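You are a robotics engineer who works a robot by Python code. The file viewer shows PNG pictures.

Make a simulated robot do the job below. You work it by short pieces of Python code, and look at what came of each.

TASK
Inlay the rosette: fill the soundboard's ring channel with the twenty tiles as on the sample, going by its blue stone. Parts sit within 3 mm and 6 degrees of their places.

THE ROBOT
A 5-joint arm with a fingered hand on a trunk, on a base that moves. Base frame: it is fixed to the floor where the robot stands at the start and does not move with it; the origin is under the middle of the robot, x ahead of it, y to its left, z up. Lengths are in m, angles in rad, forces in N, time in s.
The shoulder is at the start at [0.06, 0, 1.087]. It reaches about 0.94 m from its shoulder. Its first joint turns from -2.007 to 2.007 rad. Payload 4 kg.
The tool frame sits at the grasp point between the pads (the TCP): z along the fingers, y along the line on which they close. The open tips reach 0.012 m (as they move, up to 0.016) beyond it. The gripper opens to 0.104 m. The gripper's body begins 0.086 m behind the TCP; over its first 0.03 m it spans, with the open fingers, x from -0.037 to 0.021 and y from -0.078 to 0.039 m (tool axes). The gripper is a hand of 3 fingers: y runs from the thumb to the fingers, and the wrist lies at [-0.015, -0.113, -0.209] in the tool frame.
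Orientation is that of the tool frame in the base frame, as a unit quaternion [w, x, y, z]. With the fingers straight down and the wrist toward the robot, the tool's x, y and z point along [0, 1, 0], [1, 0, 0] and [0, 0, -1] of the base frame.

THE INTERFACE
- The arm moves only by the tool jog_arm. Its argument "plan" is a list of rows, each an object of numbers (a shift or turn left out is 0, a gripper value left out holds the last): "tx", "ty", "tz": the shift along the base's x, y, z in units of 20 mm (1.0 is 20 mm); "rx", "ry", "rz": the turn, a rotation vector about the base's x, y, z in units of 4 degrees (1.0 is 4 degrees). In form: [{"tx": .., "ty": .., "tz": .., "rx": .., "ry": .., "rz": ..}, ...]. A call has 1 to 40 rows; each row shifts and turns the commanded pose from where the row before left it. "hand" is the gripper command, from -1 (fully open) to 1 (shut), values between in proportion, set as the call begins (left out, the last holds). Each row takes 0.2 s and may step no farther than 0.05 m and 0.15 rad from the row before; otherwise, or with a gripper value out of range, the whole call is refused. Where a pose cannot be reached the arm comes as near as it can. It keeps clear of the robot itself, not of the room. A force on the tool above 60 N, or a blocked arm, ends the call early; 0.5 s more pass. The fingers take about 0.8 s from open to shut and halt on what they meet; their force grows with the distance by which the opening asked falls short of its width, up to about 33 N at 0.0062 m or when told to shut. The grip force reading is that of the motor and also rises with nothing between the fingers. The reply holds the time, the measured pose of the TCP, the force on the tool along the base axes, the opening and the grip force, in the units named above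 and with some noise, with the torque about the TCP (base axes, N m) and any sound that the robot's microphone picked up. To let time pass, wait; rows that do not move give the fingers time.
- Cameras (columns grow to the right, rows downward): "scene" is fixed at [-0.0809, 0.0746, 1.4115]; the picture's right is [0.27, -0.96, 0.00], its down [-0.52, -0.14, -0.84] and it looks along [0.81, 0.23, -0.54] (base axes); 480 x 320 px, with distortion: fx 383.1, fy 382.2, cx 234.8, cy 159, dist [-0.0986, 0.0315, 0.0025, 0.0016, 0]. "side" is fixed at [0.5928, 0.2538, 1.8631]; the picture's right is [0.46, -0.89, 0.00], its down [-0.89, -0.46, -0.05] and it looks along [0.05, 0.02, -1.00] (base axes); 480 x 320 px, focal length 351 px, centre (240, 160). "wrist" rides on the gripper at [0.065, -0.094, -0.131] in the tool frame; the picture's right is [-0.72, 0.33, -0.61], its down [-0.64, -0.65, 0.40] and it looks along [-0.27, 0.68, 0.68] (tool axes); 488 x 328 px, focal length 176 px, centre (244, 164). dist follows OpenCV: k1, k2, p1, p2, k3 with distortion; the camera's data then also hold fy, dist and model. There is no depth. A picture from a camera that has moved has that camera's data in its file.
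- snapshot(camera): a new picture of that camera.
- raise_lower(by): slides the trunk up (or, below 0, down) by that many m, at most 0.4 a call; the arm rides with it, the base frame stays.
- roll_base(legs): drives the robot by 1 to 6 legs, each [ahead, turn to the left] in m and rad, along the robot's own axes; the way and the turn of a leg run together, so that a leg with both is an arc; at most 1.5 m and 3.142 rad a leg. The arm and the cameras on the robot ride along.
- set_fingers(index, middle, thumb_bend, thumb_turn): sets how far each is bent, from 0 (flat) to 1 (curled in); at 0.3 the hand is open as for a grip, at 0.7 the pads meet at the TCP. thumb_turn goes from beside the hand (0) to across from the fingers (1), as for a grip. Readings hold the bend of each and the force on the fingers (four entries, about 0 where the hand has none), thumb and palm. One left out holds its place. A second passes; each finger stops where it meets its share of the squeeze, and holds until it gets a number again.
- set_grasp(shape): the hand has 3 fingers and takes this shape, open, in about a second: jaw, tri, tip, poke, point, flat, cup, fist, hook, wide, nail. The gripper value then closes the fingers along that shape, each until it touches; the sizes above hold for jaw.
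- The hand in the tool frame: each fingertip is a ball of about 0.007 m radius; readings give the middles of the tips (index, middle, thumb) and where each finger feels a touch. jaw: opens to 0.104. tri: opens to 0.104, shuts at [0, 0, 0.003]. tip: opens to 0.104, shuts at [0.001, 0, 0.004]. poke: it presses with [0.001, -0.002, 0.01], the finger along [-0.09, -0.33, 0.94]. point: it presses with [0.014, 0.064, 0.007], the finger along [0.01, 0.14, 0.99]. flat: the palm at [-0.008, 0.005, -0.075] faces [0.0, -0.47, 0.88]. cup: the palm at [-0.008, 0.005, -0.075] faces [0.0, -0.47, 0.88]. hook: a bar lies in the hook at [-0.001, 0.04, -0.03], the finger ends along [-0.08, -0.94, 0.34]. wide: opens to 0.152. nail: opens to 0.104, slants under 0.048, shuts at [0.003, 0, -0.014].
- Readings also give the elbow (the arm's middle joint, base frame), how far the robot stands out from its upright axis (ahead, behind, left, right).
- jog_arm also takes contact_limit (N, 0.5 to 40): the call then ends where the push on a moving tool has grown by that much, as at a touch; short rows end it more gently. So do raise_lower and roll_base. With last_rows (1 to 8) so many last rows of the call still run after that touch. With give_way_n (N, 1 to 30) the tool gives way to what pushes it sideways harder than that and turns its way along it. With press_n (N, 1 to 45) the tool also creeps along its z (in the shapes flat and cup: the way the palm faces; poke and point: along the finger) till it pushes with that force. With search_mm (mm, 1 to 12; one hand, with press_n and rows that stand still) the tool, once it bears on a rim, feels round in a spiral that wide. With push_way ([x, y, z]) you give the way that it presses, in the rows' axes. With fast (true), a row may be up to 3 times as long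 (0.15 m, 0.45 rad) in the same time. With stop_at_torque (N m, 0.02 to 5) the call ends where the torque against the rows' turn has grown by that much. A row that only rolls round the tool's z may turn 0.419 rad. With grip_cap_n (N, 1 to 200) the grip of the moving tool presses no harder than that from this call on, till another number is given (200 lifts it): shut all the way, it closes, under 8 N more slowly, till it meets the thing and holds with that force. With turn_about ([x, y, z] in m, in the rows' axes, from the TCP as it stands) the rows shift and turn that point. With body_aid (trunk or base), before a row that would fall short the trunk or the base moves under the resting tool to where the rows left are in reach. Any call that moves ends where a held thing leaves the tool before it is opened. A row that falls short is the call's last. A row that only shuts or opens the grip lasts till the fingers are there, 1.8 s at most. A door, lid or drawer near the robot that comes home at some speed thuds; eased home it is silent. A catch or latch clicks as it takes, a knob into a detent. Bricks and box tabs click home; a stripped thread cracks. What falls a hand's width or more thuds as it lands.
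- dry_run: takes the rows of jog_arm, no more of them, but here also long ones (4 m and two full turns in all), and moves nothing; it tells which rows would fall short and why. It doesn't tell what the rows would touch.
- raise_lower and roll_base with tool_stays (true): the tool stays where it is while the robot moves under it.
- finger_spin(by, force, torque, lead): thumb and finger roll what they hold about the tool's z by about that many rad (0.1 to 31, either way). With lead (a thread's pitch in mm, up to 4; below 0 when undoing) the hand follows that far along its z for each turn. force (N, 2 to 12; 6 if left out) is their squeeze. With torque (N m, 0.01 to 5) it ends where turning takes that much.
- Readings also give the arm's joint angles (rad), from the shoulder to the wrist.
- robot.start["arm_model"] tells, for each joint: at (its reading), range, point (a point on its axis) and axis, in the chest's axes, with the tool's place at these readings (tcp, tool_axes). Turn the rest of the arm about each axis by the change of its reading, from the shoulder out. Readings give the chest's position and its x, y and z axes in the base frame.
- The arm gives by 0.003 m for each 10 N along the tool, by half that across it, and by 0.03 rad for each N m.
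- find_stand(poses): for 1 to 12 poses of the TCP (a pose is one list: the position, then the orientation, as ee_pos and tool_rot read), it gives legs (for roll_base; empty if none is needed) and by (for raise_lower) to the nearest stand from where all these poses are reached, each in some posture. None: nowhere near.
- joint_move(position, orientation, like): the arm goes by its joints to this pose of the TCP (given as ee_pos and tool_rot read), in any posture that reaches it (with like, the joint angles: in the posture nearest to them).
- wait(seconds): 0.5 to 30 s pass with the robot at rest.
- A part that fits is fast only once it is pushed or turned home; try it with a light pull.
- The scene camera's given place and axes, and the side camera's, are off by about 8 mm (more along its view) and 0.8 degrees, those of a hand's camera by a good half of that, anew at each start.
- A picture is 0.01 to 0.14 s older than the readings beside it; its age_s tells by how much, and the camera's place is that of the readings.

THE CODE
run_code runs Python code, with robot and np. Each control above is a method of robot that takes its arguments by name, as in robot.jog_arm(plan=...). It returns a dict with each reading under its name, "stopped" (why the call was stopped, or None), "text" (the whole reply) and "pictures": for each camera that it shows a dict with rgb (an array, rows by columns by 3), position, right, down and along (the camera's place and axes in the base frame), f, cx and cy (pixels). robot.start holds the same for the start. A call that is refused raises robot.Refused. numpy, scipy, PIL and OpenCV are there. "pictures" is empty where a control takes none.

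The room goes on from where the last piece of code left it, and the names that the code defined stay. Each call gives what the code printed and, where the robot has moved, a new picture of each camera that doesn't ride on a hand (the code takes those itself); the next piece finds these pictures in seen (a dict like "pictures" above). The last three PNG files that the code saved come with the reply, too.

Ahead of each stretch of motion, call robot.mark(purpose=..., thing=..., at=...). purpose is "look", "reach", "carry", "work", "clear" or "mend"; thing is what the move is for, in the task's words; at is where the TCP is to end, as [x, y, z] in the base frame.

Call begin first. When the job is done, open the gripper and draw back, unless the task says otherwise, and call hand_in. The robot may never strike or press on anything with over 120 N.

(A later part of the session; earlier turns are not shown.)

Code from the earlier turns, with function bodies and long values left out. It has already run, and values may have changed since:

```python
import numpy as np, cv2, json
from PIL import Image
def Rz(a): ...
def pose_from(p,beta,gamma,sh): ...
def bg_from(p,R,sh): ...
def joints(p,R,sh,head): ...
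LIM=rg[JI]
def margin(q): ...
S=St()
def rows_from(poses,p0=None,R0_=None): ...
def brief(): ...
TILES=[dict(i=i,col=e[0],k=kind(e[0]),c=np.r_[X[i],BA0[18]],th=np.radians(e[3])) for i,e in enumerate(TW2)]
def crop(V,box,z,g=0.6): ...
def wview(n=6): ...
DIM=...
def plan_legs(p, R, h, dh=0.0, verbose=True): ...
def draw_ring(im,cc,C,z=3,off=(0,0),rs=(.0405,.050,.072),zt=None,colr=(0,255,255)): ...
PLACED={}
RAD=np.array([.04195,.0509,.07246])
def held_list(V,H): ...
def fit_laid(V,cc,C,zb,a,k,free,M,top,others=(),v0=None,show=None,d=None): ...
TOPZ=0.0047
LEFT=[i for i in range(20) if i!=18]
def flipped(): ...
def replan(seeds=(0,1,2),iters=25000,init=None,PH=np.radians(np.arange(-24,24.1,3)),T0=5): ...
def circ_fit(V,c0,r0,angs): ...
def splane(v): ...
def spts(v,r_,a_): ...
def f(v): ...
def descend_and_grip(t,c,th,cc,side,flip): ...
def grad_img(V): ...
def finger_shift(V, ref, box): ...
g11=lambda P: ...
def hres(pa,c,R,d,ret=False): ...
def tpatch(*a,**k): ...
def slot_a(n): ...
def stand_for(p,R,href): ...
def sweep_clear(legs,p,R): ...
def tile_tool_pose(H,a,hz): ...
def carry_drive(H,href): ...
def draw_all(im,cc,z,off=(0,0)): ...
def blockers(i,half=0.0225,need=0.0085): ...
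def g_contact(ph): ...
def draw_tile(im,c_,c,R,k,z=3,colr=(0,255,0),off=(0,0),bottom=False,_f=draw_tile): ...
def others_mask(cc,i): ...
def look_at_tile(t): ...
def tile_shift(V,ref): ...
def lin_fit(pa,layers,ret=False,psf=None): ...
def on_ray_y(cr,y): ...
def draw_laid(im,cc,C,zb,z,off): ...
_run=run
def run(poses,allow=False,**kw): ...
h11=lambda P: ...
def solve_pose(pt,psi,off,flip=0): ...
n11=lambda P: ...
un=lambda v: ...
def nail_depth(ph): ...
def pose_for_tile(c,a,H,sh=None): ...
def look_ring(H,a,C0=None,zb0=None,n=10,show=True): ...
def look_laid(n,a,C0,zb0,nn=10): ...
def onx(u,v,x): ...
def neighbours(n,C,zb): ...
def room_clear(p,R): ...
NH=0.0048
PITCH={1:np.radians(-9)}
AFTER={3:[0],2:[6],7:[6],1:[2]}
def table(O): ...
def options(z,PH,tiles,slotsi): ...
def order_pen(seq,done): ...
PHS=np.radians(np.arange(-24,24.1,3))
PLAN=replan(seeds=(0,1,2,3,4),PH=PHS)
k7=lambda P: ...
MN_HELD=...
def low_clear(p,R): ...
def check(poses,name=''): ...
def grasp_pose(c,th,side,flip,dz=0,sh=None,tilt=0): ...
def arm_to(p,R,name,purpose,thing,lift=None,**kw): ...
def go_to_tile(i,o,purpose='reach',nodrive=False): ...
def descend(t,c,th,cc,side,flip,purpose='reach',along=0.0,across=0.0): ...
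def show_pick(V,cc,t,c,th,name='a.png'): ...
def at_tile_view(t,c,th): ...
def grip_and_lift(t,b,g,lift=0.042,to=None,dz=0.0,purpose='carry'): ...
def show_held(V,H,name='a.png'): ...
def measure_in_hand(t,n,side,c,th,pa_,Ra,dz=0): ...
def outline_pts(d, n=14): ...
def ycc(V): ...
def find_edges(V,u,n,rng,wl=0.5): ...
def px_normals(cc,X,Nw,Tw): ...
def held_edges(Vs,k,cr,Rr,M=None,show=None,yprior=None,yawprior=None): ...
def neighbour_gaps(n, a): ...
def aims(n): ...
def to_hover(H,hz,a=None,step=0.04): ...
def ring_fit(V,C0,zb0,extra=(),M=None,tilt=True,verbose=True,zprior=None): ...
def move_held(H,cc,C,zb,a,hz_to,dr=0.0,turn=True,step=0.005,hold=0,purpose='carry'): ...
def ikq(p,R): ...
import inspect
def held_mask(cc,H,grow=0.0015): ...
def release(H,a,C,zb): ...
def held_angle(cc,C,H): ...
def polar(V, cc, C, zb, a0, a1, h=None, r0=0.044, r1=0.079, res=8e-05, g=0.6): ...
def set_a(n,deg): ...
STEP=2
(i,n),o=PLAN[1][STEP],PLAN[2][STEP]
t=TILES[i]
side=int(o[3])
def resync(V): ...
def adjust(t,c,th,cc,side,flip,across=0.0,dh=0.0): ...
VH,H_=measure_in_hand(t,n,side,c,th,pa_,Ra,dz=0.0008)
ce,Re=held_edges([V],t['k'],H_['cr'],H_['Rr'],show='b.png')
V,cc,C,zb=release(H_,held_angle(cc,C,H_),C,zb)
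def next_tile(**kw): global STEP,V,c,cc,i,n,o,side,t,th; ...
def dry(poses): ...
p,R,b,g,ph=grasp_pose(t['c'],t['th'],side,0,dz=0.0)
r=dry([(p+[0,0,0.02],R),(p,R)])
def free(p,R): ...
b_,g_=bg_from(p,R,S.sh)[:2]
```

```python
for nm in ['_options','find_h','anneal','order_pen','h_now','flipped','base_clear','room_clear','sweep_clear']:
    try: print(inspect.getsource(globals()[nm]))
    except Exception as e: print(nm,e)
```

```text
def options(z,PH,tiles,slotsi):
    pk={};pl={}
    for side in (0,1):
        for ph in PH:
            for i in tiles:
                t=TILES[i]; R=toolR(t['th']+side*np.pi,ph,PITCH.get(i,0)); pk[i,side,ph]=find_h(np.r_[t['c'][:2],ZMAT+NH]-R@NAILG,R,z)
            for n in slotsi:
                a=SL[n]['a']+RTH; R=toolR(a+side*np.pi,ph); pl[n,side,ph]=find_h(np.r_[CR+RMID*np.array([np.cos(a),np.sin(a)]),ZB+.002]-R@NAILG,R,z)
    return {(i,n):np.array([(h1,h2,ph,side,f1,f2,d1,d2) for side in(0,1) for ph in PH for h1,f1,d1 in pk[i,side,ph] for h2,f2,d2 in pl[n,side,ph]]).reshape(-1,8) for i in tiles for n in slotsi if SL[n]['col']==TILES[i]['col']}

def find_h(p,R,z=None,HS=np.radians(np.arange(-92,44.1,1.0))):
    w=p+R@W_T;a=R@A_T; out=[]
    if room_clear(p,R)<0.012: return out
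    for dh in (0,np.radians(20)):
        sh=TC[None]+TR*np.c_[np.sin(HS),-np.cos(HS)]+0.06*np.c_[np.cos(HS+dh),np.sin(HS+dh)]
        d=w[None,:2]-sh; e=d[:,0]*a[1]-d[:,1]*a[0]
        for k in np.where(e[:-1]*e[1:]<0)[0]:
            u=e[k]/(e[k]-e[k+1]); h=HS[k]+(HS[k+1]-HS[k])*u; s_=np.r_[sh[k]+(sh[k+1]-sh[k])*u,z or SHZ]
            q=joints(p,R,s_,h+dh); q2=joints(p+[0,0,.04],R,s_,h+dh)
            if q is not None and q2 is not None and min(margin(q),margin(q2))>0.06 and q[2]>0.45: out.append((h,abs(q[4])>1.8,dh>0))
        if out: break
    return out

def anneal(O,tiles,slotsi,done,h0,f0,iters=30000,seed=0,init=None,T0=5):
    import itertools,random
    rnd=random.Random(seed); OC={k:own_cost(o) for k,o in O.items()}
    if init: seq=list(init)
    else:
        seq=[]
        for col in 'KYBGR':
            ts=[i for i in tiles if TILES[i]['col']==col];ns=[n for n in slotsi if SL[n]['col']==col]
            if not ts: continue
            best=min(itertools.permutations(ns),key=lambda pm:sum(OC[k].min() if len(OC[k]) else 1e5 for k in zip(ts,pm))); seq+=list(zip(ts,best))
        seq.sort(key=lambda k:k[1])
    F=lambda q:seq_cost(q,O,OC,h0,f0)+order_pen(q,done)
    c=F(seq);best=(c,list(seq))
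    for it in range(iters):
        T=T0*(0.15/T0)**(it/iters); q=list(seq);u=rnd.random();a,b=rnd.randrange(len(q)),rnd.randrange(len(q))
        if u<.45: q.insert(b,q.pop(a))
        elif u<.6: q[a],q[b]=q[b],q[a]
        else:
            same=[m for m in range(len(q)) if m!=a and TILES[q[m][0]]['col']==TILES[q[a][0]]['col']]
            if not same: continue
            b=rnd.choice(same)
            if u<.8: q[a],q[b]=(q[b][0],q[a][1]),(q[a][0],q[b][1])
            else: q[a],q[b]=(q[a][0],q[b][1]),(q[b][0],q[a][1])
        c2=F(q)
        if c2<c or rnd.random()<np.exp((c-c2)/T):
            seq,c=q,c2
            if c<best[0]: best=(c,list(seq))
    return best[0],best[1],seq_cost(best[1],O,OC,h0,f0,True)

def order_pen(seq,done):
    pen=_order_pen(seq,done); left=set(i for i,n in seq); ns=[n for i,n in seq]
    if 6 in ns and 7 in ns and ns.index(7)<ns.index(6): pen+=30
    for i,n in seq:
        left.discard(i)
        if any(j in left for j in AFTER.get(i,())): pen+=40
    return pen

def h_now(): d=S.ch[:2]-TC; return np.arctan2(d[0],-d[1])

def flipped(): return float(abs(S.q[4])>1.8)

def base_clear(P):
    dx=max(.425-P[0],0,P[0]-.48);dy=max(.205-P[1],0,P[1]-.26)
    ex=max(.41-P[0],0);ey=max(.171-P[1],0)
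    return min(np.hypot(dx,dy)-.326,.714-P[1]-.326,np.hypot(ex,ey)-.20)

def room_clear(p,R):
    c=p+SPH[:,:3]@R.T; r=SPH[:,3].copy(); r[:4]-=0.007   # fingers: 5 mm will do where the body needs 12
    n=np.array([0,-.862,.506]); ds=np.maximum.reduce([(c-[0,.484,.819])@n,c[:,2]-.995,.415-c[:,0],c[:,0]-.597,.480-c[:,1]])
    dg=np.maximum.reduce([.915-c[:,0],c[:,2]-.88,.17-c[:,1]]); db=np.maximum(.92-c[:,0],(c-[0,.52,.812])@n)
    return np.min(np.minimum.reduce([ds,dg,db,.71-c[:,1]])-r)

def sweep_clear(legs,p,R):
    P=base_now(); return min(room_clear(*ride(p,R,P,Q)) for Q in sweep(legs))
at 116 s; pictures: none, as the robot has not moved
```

```python
LIM[0,0]=-1.79; PITCH[1]=np.radians(-7.5); print(AFTER,PHS)
import time; t0=time.time()
res=replan(seeds=(0,1),iters=20000,init=PLAN[1][STEP:],PH=PHS,T0=3); print(time.time()-t0)
```

```text
{3: [0], 2: [6], 7: [6], 1: [2]} [-0.4189 -0.3665 -0.3142 -0.2618 -0.2094 -0.1571 -0.1047 -0.0524  0.      0.0524  0.1047  0.1571  0.2094  0.2618  0.3142  0.3665  0.4189]
[np.float64(108.7), np.float64(110.1)]
cost 108.6889158195779 pen 0
tile 14 B   52 -> slot  6 ( 335) side 0 lean   21  h  -18   ->  -88  
tile 12 B    3 -> slot  4 (  14) side 0 lean    0  h  -87   ->  -73  
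tile  0 K  195 -> slot 15 ( 170) side 1 lean   18  h  -75 t ->  -76  
tile  7 Y  190 -> slot 14 ( 190) side 1 lean    9  h  -76   ->  -64  
tile 11 K   28 -> slot  1 (  60) side 0 lean    3  h  -62   ->  -10  
tile  2 B  119 -> slot 19 ( 104) side 0 lean   -9  h   11   ->   16  
tile  5 K  102 -> slot  9 ( 280) side 0 lean    9  h   16   ->   30f 
tile  8 R  271 -> slot  7 ( 315) side 0 lean   -9  h  -30ft ->   44f 
tile 17 K   78 -> slot 12 ( 221) side 1 lean   12  h  -15ft ->  -21  
tile 10 R   95 -> slot  0 (  76) side 0 lean  -12  h  -20   ->  -18  
tile 15 R   87 -> slot 18 ( 124) side 0 lean   -9  h  -17   ->   34  
tile  1 Y   87 -> slot 17 ( 139) side 0 lean  -12  h  -30 t ->   42  
tile  4 G  156 -> slot  8 ( 295) side 0 lean  -12  h   41   ->   25f 
tile 16 B   64 -> slot 13 ( 205) side 1 lean    9  h  -34ft ->  -44  
tile  3 G   97 -> slot 16 ( 155) side 0 lean  -24  h  -42 t ->   42  
24.485270023345947
at 116 s; pictures: none, as the robot has not moved
```

```python
res2=replan(seeds=(2,3,4,5),iters=22000,init=res[1],PH=PHS,T0=6)
```

```text
[np.float64(108.7), np.float64(108.7), np.float64(108.7), np.float64(108.7)]
cost 108.6889158195779 pen 0
tile 14 B   52 -> slot  6 ( 335) side 0 lean   21  h  -18   ->  -88  
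tile 12 B    3 -> slot  4 (  14) side 0 lean    0  h  -87   ->  -73  
tile  0 K  195 -> slot 15 ( 170) side 1 lean   18  h  -75 t ->  -76  
tile  7 Y  190 -> slot 14 ( 190) side 1 lean    9  h  -76   ->  -64  
tile 11 K   28 -> slot  1 (  60) side 0 lean    3  h  -62   ->  -10  
tile  2 B  119 -> slot 19 ( 104) side 0 lean   -9  h   11   ->   16  
tile  5 K  102 -> slot  9 ( 280) side 0 lean    9  h   16   ->   30f 
tile  8 R  271 -> slot  7 ( 315) side 0 lean   -9  h  -30ft ->   44f 
tile 17 K   78 -> slot 12 ( 221) side 1 lean   12  h  -15ft ->  -21  
tile 10 R   95 -> slot  0 (  76) side 0 lean  -12  h  -20   ->  -18  
tile 15 R   87 -> slot 18 ( 124) side 0 lean   -9  h  -17   ->   34  
tile  1 Y   87 -> slot 17 ( 139) side 0 lean  -12  h  -30 t ->   42  
tile  4 G  156 -> slot  8 ( 295) side 0 lean  -12  h   41   ->   25f 
tile 16 B   64 -> slot 13 ( 205) side 1 lean    9  h  -34ft ->  -44  
tile  3 G   97 -> slot 16 ( 155) side 0 lean  -24  h  -42 t ->   42
at 116 s; pictures: none, as the robot has not moved
```

```python
PLAN=res; STEP=-1
def run(poses,allow=False,**kw):
    r=_run(poses,**kw)
    if 'out of reach' in r['text']:
        print([l for l in r['text'].split('\n') if 'out of reach' in l]); S.cp=S.p.copy(); S.cR=S.R.copy(); raise RuntimeError('fell short')
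    if r['stopped'] and not allow: raise RuntimeError('stopped: '+r['stopped'])
    return r
def in_line():
    left=list(LEFT)
    for k in range(STEP+1,len(PLAN[1])):
        (i2,n2),o2=PLAN[1][k],PLAN[2][k]; t2=TILES[i2]; left.remove(i2); psi=t2['th']+o2[3]*np.pi; out=[]
        for j in left:
            P2,_=outline_pts(DIM[TILES[j]['k']]); W2=P2@Rz(TILES[j]['th'])[:2,:2].T+TILES[j]['c'][:2]; L=(W2-t2['c'][:2])@Rz(psi)[:2,:2]*1e3
            m=(np.abs(L[:,1])<16)&(L[:,0]>-64)&(L[:,0]<40)
            if m.any(): out.append((j,L[m,0].min().round(),L[m,0].max().round(),L[m,1][np.argmin(np.abs(L[m,1]))].round()))
        print(k,i2,t2['col'],'lean %.0f'%np.degrees(o2[2]),[tuple(float(x) for x in q) for q in out])
in_line()
p,R,b,g,ph=grasp_pose(TILES[14]['c'],TILES[14]['th'],0,0,dz=0.03); print(TILES[14]['c'],np.degrees(ph),joints(p,R,S.sh,S.head),free(p,R))
```

```text
0 14 B lean 21 []
1 12 B lean 0 []
2 0 K lean 18 []
3 7 Y lean 9 []
4 11 K lean 3 [(10.0, -54.0, -29.0, 1.0)]
5 2 B lean -9 [(1.0, 32.0, 40.0, -5.0)]
6 5 K lean 9 [(10.0, -63.0, -56.0, -8.0)]
7 8 R lean -9 [(4.0, -63.0, -42.0, 0.0)]
8 17 K lean 12 []
9 10 R lean -12 []
10 15 R lean -9 []
11 1 Y lean -12 []
12 4 G lean -12 []
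13 16 B lean 9 []
14 3 G lean -24 []
[0.5274 0.2723 0.809 ] 22.378348802376113 [-1.6705  0.5853  2.2638 -0.4475  0.6   ] (True, None)
at 116 s; pictures: scene, side
```

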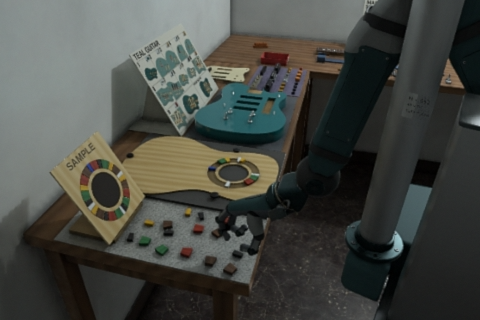

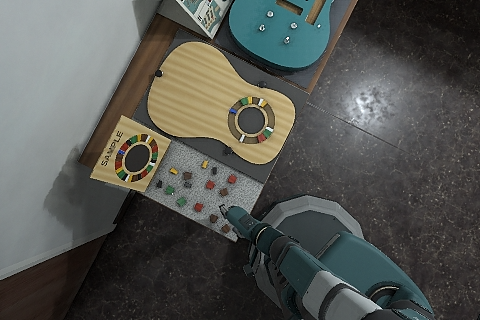

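```python
PITCH[8]=np.radians(3)
LIM[0,0]=-1.82
next_tile(nodrive=True)
LIM[0,0]=-1.79
```

```text
tile 14 B slot 6 [-18. -88.  21.] [0. 0. 0. 0. 0.] h now -16.4
lean 22.4, no drive
reach rows 4 room 0.181 low 0.043 joint margin 0.05
mat: shift [-0.36 -0.05  2.33] turn [-0.1   0.04 -0.01] ncc 0.65 n 22813
tile moved [0.2 0.7 0. ] 1.4 arm off [-3.3 -0.4  1.6]
h -16.5
at 118 s; pictures: scene, side, a.png
```

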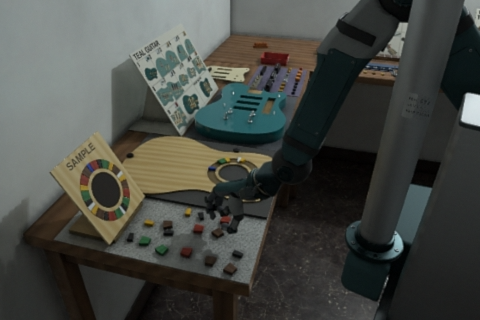

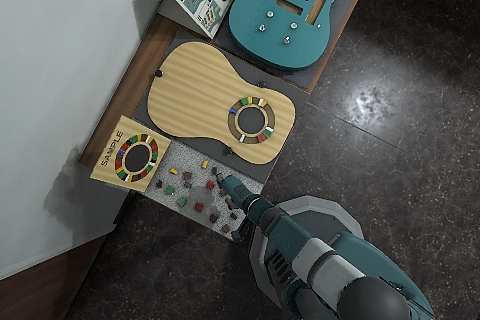

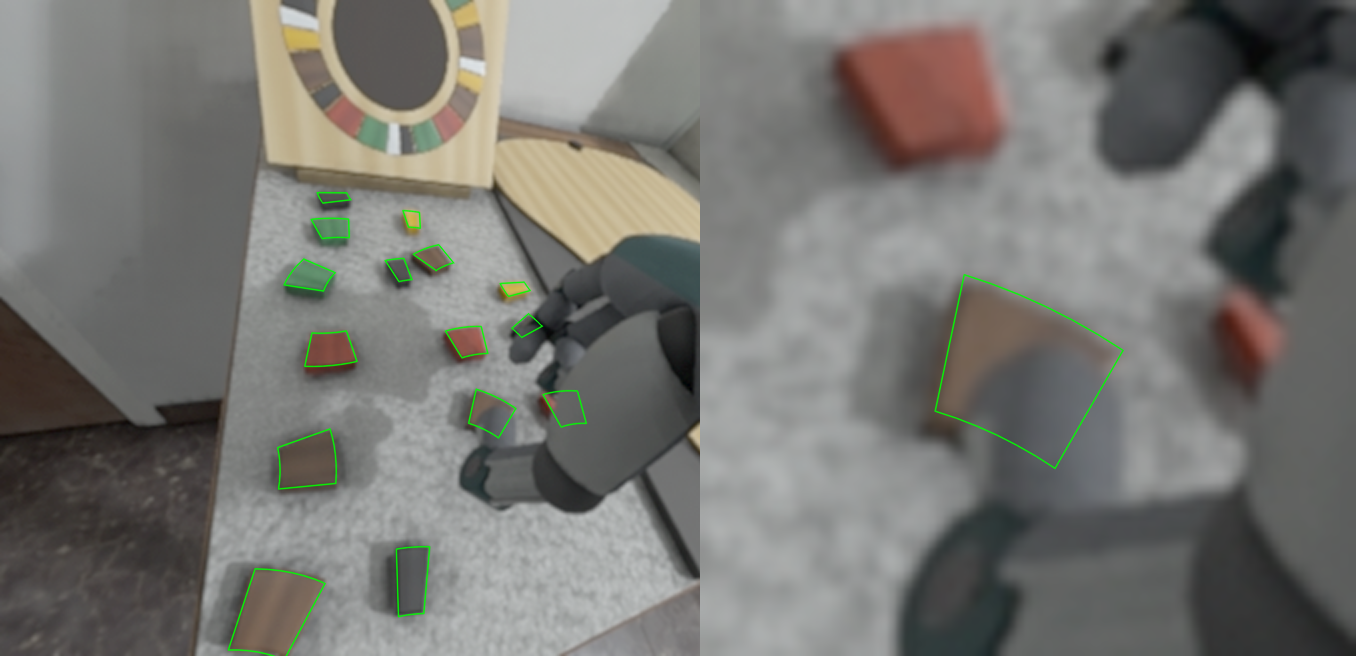

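```python
c,th=t['c'].copy(),t['th']; resync(V)
p,b,g=descend(t,c,th,cc,side,int(o[4]))
Vg,ccg,pa_,Ra,hz=at_tile_view(t,c,th)
```

```text
down rows 4 room 0.176 low 0.011 joint margin 0.12
at tile: lean 22.3 F [ 0.6  0.2 -0.2] [0.0, 0.0, 0.1, 0.0, 0.0, 0.1] None
mat: shift [-0.8  -0.11  0.91] turn [-0.09 -0.03 -0.05] ncc 0.67 n 22178
tile from pinch: along 1.1 across -0.7 mm, yaw 0.1; nails over mat 4.04 mm
at 119 s; pictures: scene, side, a.png
```

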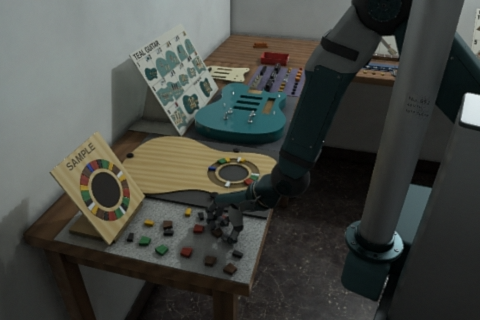

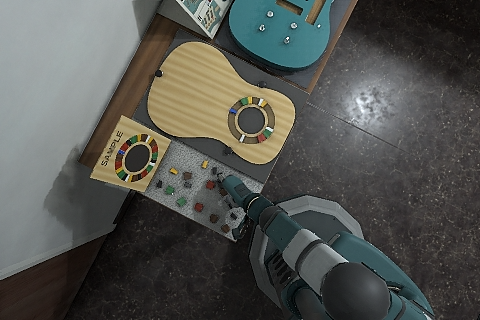

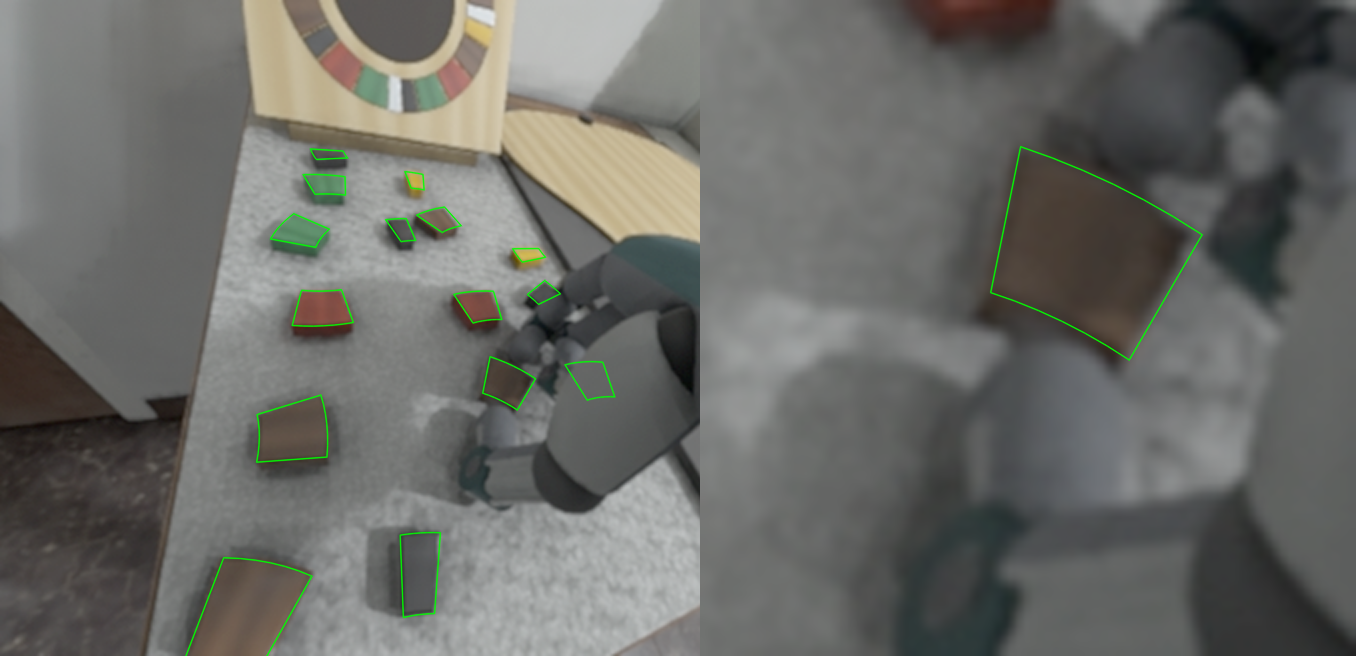

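```python
def pick_up(**kw):
    global VH,H_,ce,Re
    dz=float(np.clip(NH-0.0001-hz,-0.001,0.001)); dz=dz if abs(dz)>0.00035 else 0.0
    grip_and_lift(t,b,g,dz=dz,**kw)
    VH,H_=measure_in_hand(t,n,side,c,th,pa_,Ra,dz=dz*.85)
    ce,Re=held_edges([VH],t['k'],H_['cr'],H_['Rr'],show='a.png')
pick_up()
```

```text
gripped: spacing 31.7 [5.1, 0.0, 0.0, 0.1, 5.2, 0.0] [[0.0022, 0.0147, -0.0129], [0.0029, -0.017, -0.0154]] [[0.001, 0.0105, -0.0097], None, [0.0, -0.0112, -0.0092]] [ 0.  -0.9  1. ]
lift rows 5 room 0.176 low 0.017 joint margin 0.12
lifted: spacing 31.7 [4.8, 0.0, 0.0, 0.1, 4.8, 0.0] [[0.0022, 0.0147, -0.0129], [0.0029, -0.017, -0.0154]] [[0.0006, 0.0102, -0.009], None, [-0.0005, -0.0111, -0.0088]]
in hand: before [-1.2  4.1 -8.5] fit [ 0.4   2.74 -7.86] yaw change 4.1 sd [0.14 0.08 0.12] yaw to pinch 4.2
edges: n 31 c [ 0.07  2.45 -8.  ] yaw -2.6 grow -0.26 px sd [0.25 0.11 1.01 0.1 ] mad 0.10
at 122 s; pictures: scene, side, b.png, a.png
```

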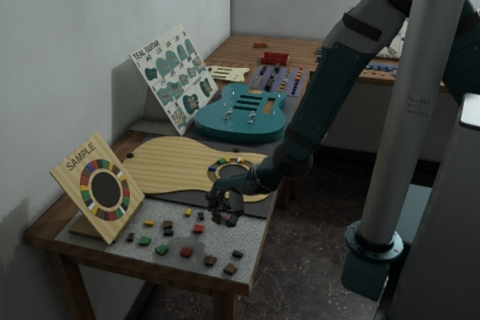

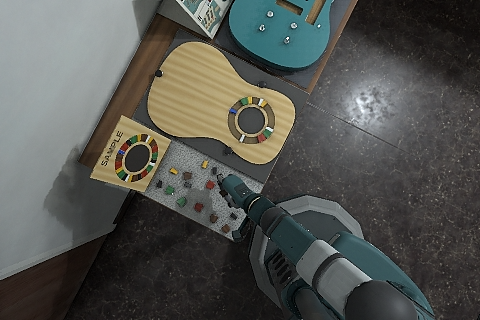

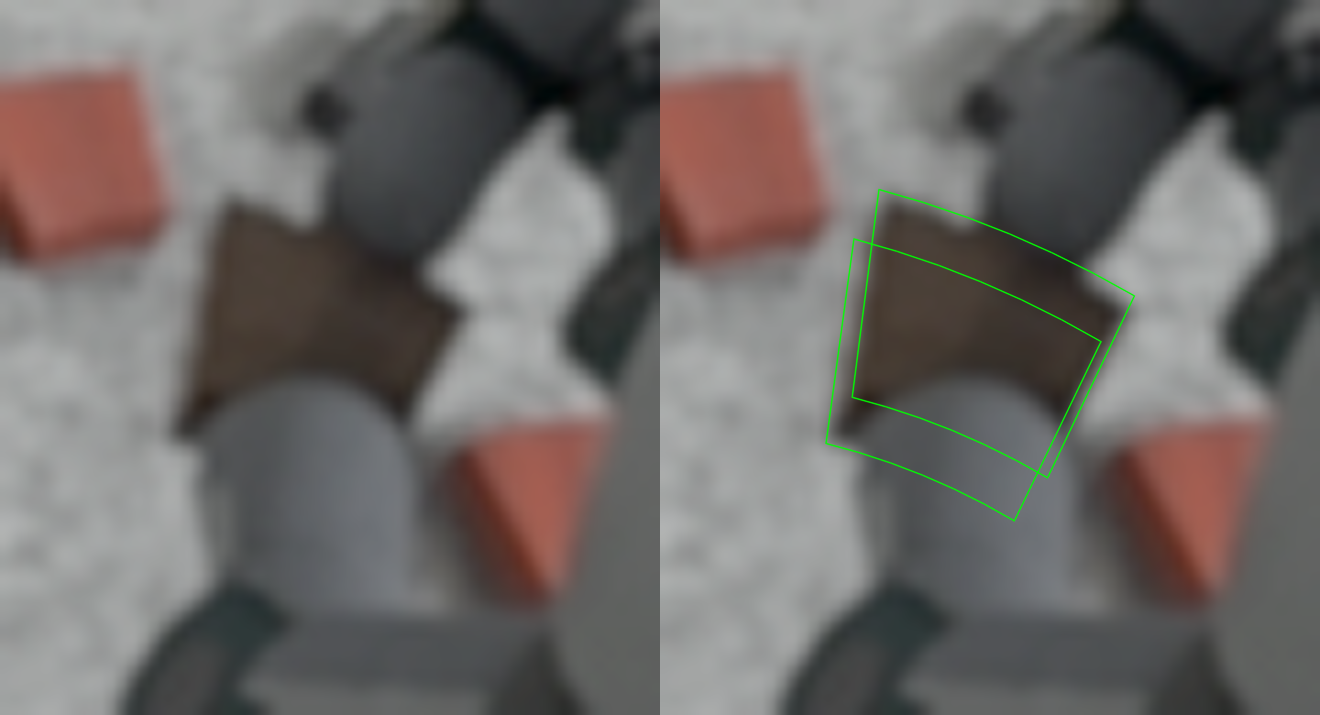

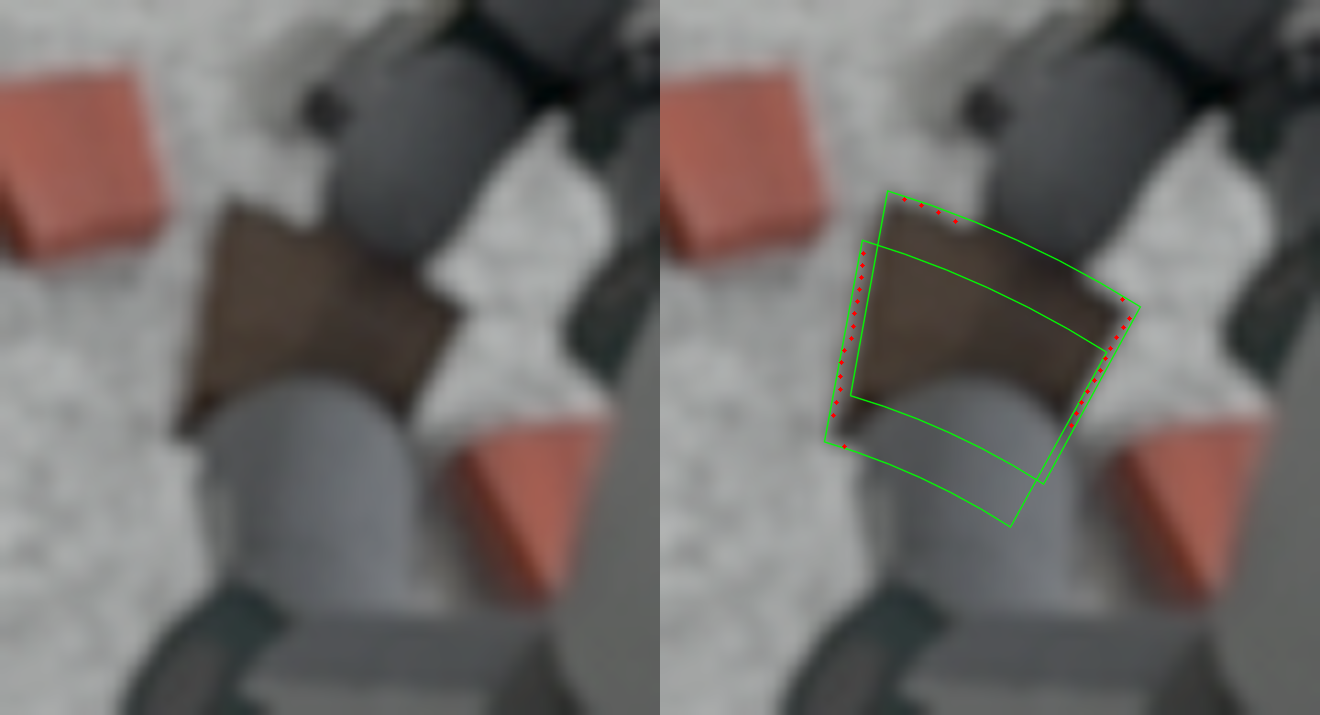

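```python
H_['cr'],H_['Rr']=ce,Re
a1,af=aims(n); print(np.degrees([a1,af])); resync(VH)
p,R,c_=tile_tool_pose(H_,af,0); h,fl,turn=stand_for(p,R,o[1]); print(np.degrees(h),fl,turn)
legs,E,cst=plan_legs(p,R,h,np.radians(20)*turn); print(sweep_clear(legs,S.p,S.R))
```

```text
[-26.1758 -24.7829]
-87.31488579505724 False False
legs [[-0.681, -1.239]] end [0.0103 0.2942] -87.4 clear 0.047 margin 0.25 cost 0.1
0.1384759304102891
at 122 s; pictures: none, as the robot has not moved
```

```python
def to_ring(hz=0.011):
    global V,cc,C,zb,e,ce,Re
    to_hover(H_,hz,a1); V,cc,C,zb,e=look_ring(H_,a1); ce,Re=held_edges([V],t['k'],H_['cr'],H_['Rr'],show='b.png')
carry_drive(H_,np.degrees(o[1])); VH2=wview(6); resync(VH2)
to_ring()
```

```text
legs [[-0.685, -1.247]] end [0.0101 0.2984] -87.8 clear 0.047 margin 0.25 cost 0.1
h -87.74516524660989 hand clearance 0.13781977825447322
drove: off by mm [  9.8 -12.6] deg -0.44 stopped None
[5.1, 0.1, 0.0, 0.0, 5.0, 0.1] [[0.0024, 0.0146, -0.0137], [-0.0091, -0.0026, -0.057], [0.0029, -0.017, -0.0154]]
tile roll 1.9 deg
carry rows 9 room 0.068 low 0.036 joint margin 0.13
[4.3, 0.0, 0.1, 0.0, 4.4, 0.1] [[0.0021, 0.0144, -0.013], [0.0004, -0.0166, -0.0153]] [[0.0003, 0.0096, -0.0086], None, [0.0011, -0.0112, -0.0092]]
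ring [753.19 296.25 818.18  -0.1   -0.12] n 209 mad 0.105 sd [0.09 0.06 0.2  0.18 0.21]
tile off: radial 1.68 tang 4.54 mm, yaw 0.0 deg, bottom over board 11.86 mm, tilt [-0.1  1.8]
edges: n 31 c [-0.61  1.46 -8.28] yaw 3.5 grow -0.18 px sd [0.24 0.11 1.14 0.1 ] mad 0.08
at 128 s; pictures: scene, side, a.png, b.png
```

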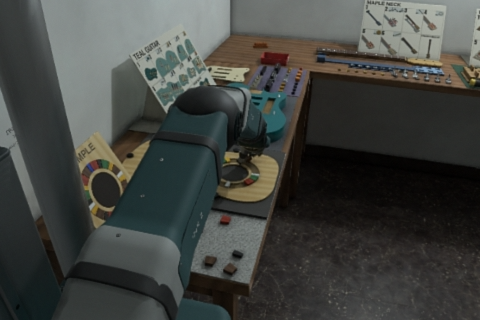

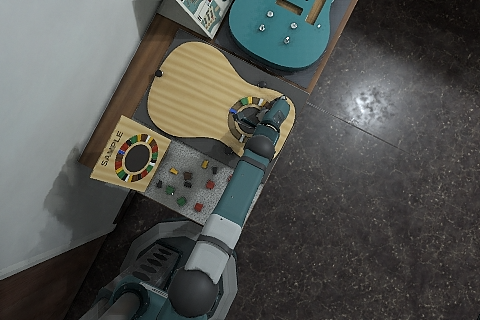

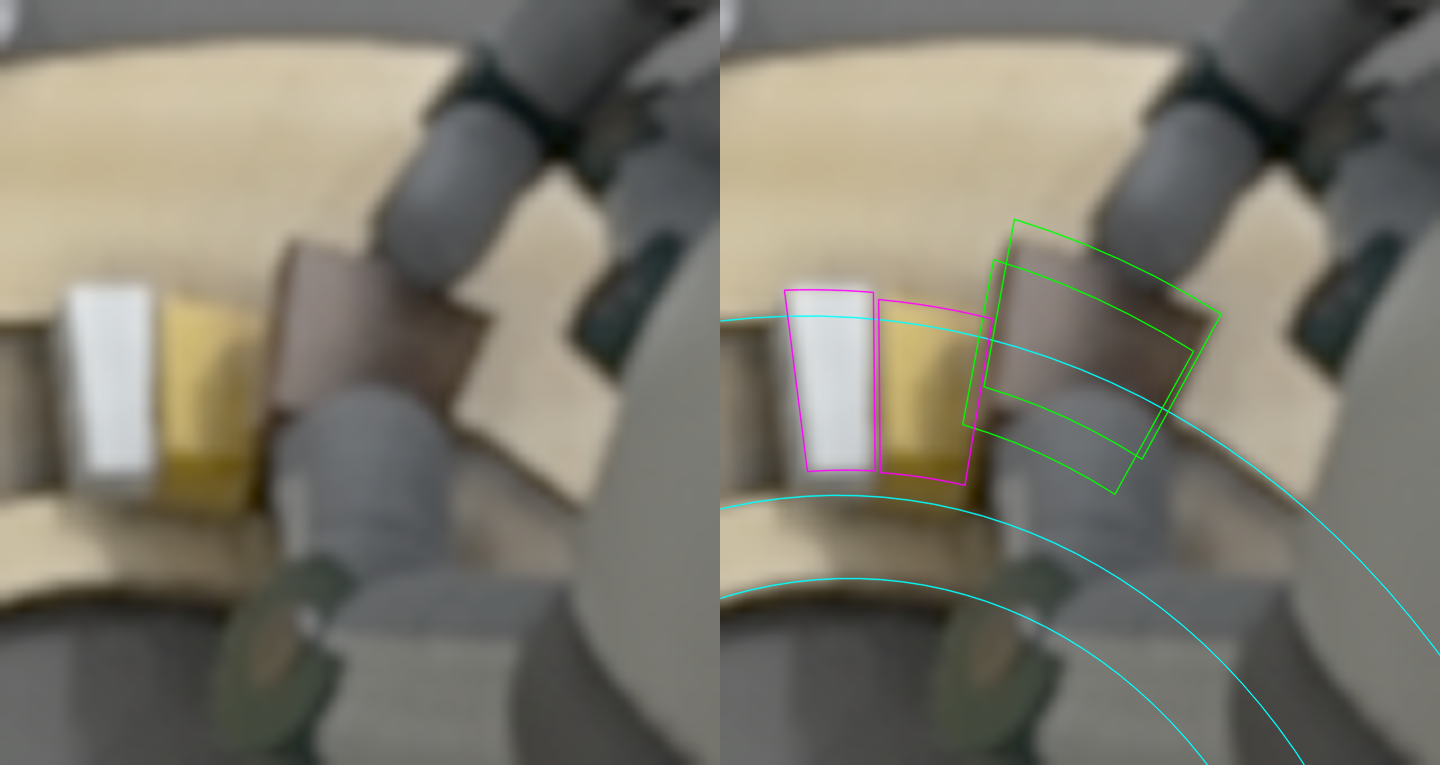

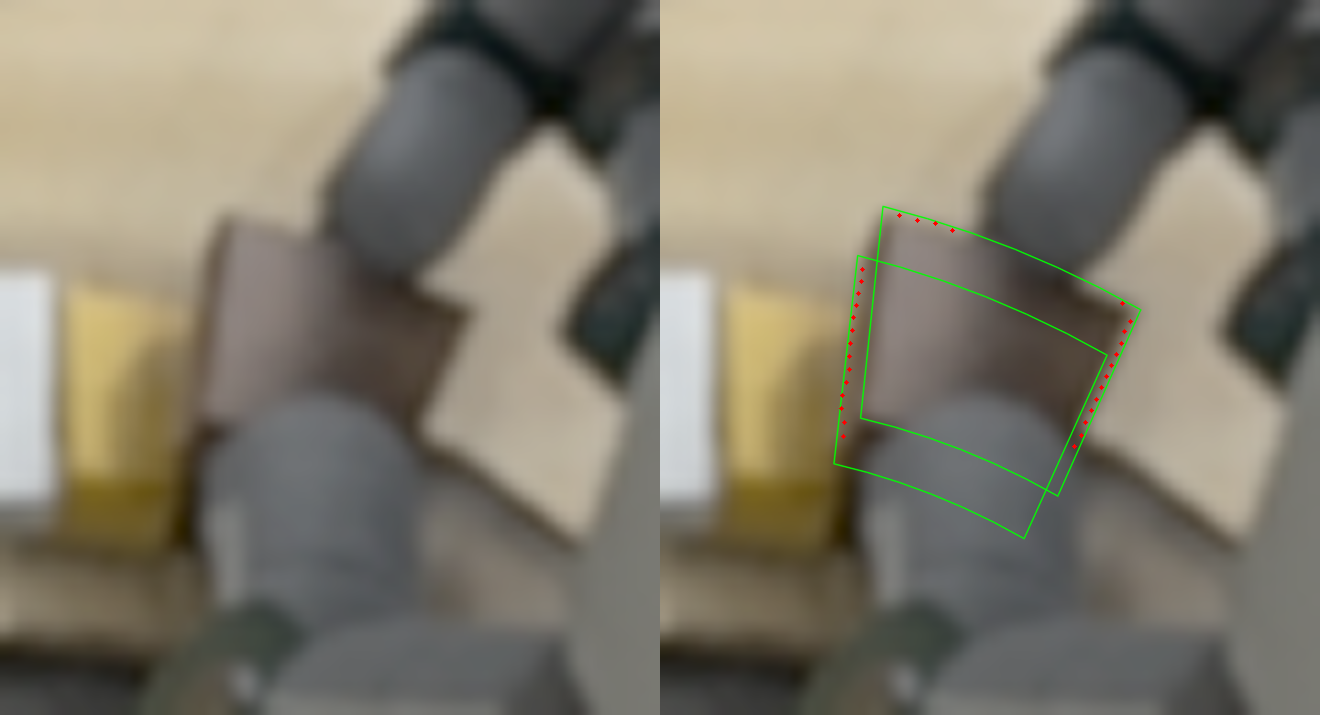

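```python
H_['cr'],H_['Rr']=ce,Re
V=wview(20); C,zb,cc=ring_fit(V,C,zb,held_list(V,H_),M=MN_HELD)
M=MN_HELD*held_mask(cc,H_,0.001); oth=neighbours(5,C,zb)
for v0 in([0,0,0,0,0],[-1,0,0,1.6,-1.5]):
    v,cst=fit_laid(V,cc,C,zb,PLACED[5]['a'],'N',(0,1,3,4),M,TOPZ,oth,v0=v0,show='b.png'); print(v.round(2),cst)
v,cst=fit_laid(V,cc,C,zb,PLACED[5]['a'],'N',(0,1),M,TOPZ,oth); print(v.round(2),cst)
bx=(208,175,258,225); im=crop(V,bx,15); im2=im.copy(); draw_ring(im2,cc,C,15,bx[:2],RAD,zb); draw_laid(im2,cc,C,zb,15,bx[:2]); Image.fromarray(np.hstack([im,im2])).save('a.png')
im=crop(V,(150,140,300,260),8); Image.fromarray(im).save('c.png')
```

```text
ring [753.19 296.24 818.16  -0.13  -0.14] n 208 mad 0.111 sd [0.1  0.07 0.22 0.2  0.22]
[ 1.84 -0.72  0.   -2.24 -0.95] 4645.499558593954
[ 1.72 -0.7   0.   -2.01 -0.88] 4476.685858285465
[ 0.38 -0.46  0.    0.    0.  ] 5083.475535009547
at 128 s; pictures: b.png, a.png, c.png
```

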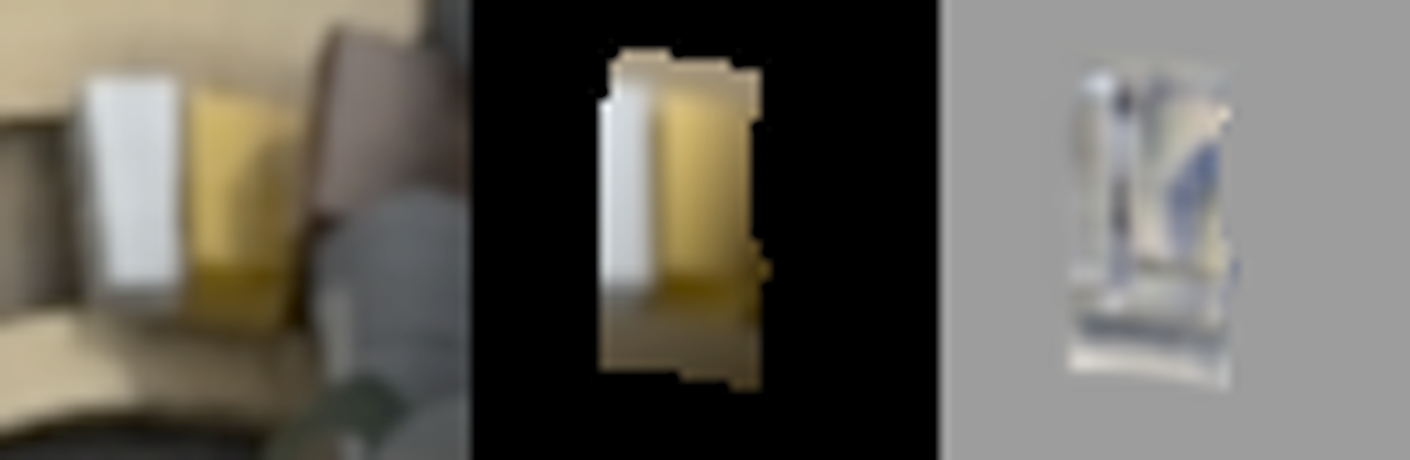

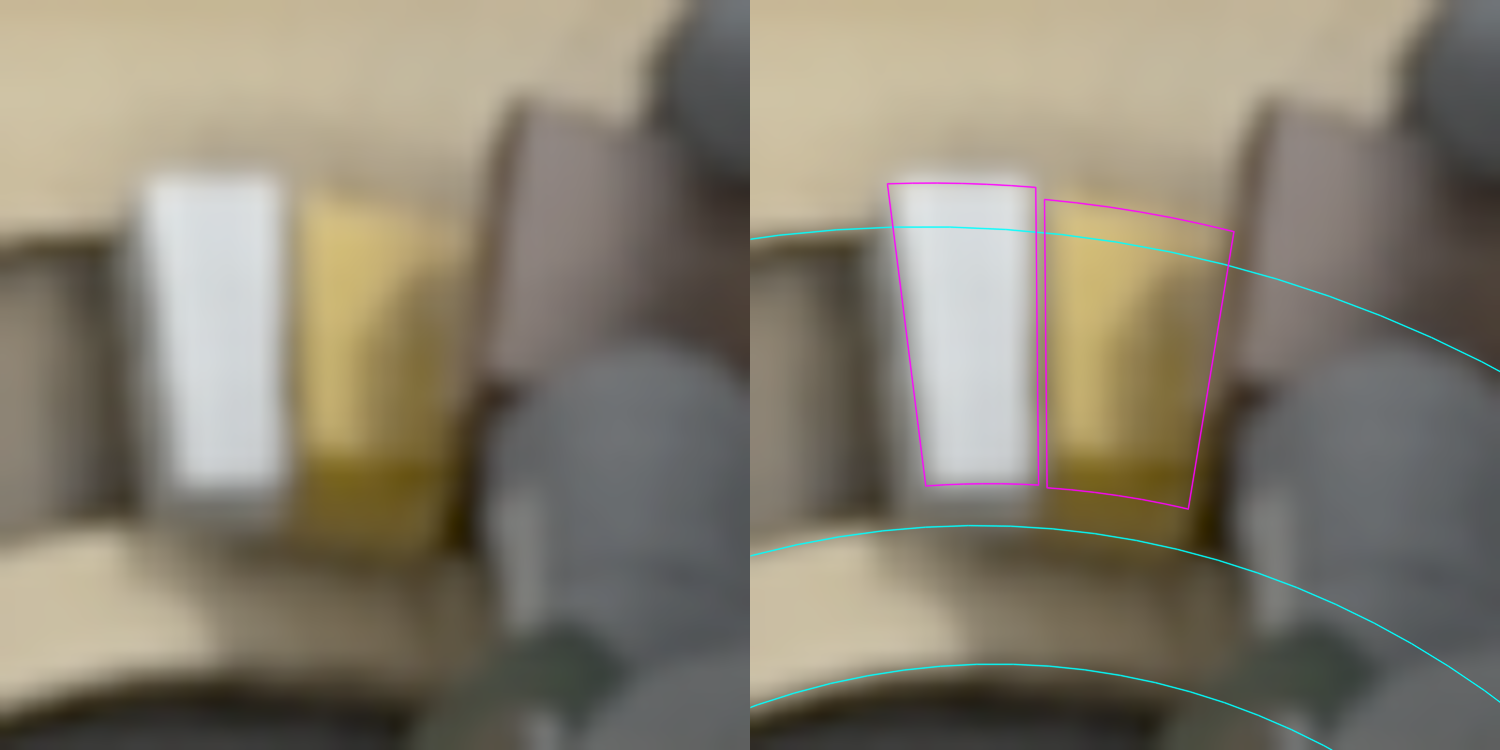

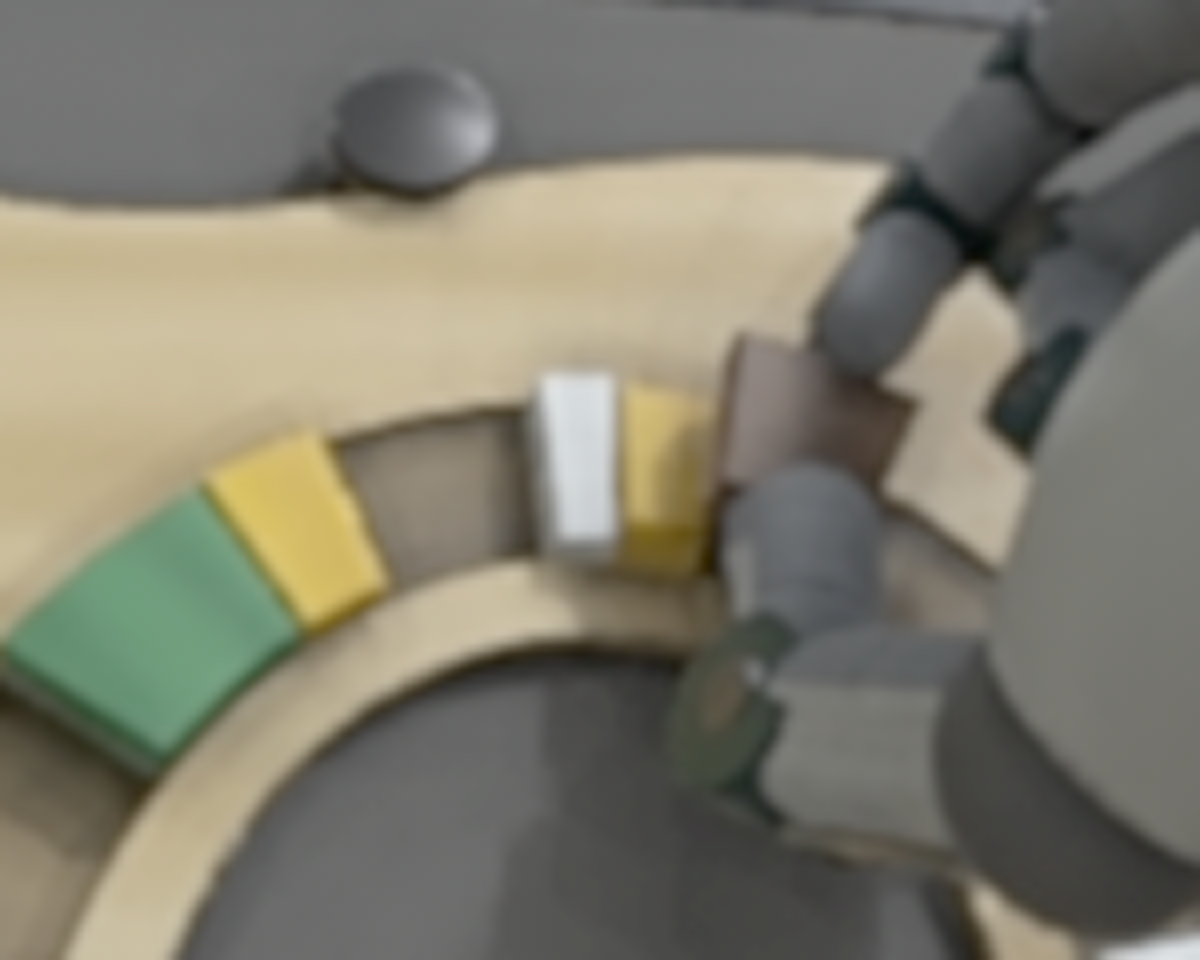

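```python
set_a(5,np.degrees(PLACED[5]['a'])-0.4); a1,af=aims(n)
move_held(H_,cc,C,zb,a1,0.0015); V,cc,C,zb,e=look_ring(H_,af,C,zb)
ce,Re=held_edges([V],t['k'],H_['cr'],H_['Rr'],show='b.png')
```

```text
tile off: radial 0.64 tang 4.28 mm, yaw 4.0 deg, bottom over board 11.86 mm, tilt [-0.   1.8]
moved 4 rows; F [ 0.  -0.5  0.2] [5.4, 0.0, 0.0, 0.0, 5.3, 0.0] [[0.0021, 0.0144, -0.013], [0.0017, -0.0164, -0.0144]] [[0.0, 0.0101, -0.0093], None, [-0.0014, -0.0113, -0.0091]]
ring [752.14 294.83 816.82   0.    -0.22] n 203 mad 0.092 sd [0.08 0.04 0.22 0.13 0.24]
tile off: radial -0.16 tang -1.54 mm, yaw -1.6 deg, bottom over board 2.09 mm, tilt [0.  5.9]
edges: n 24 c [ 0.03  0.77 -8.01] yaw 1.3 grow 1.08 px sd [0.54 0.33 1.38 0.29] mad 0.08
at 129 s; pictures: scene, side, a.png, b.png
```

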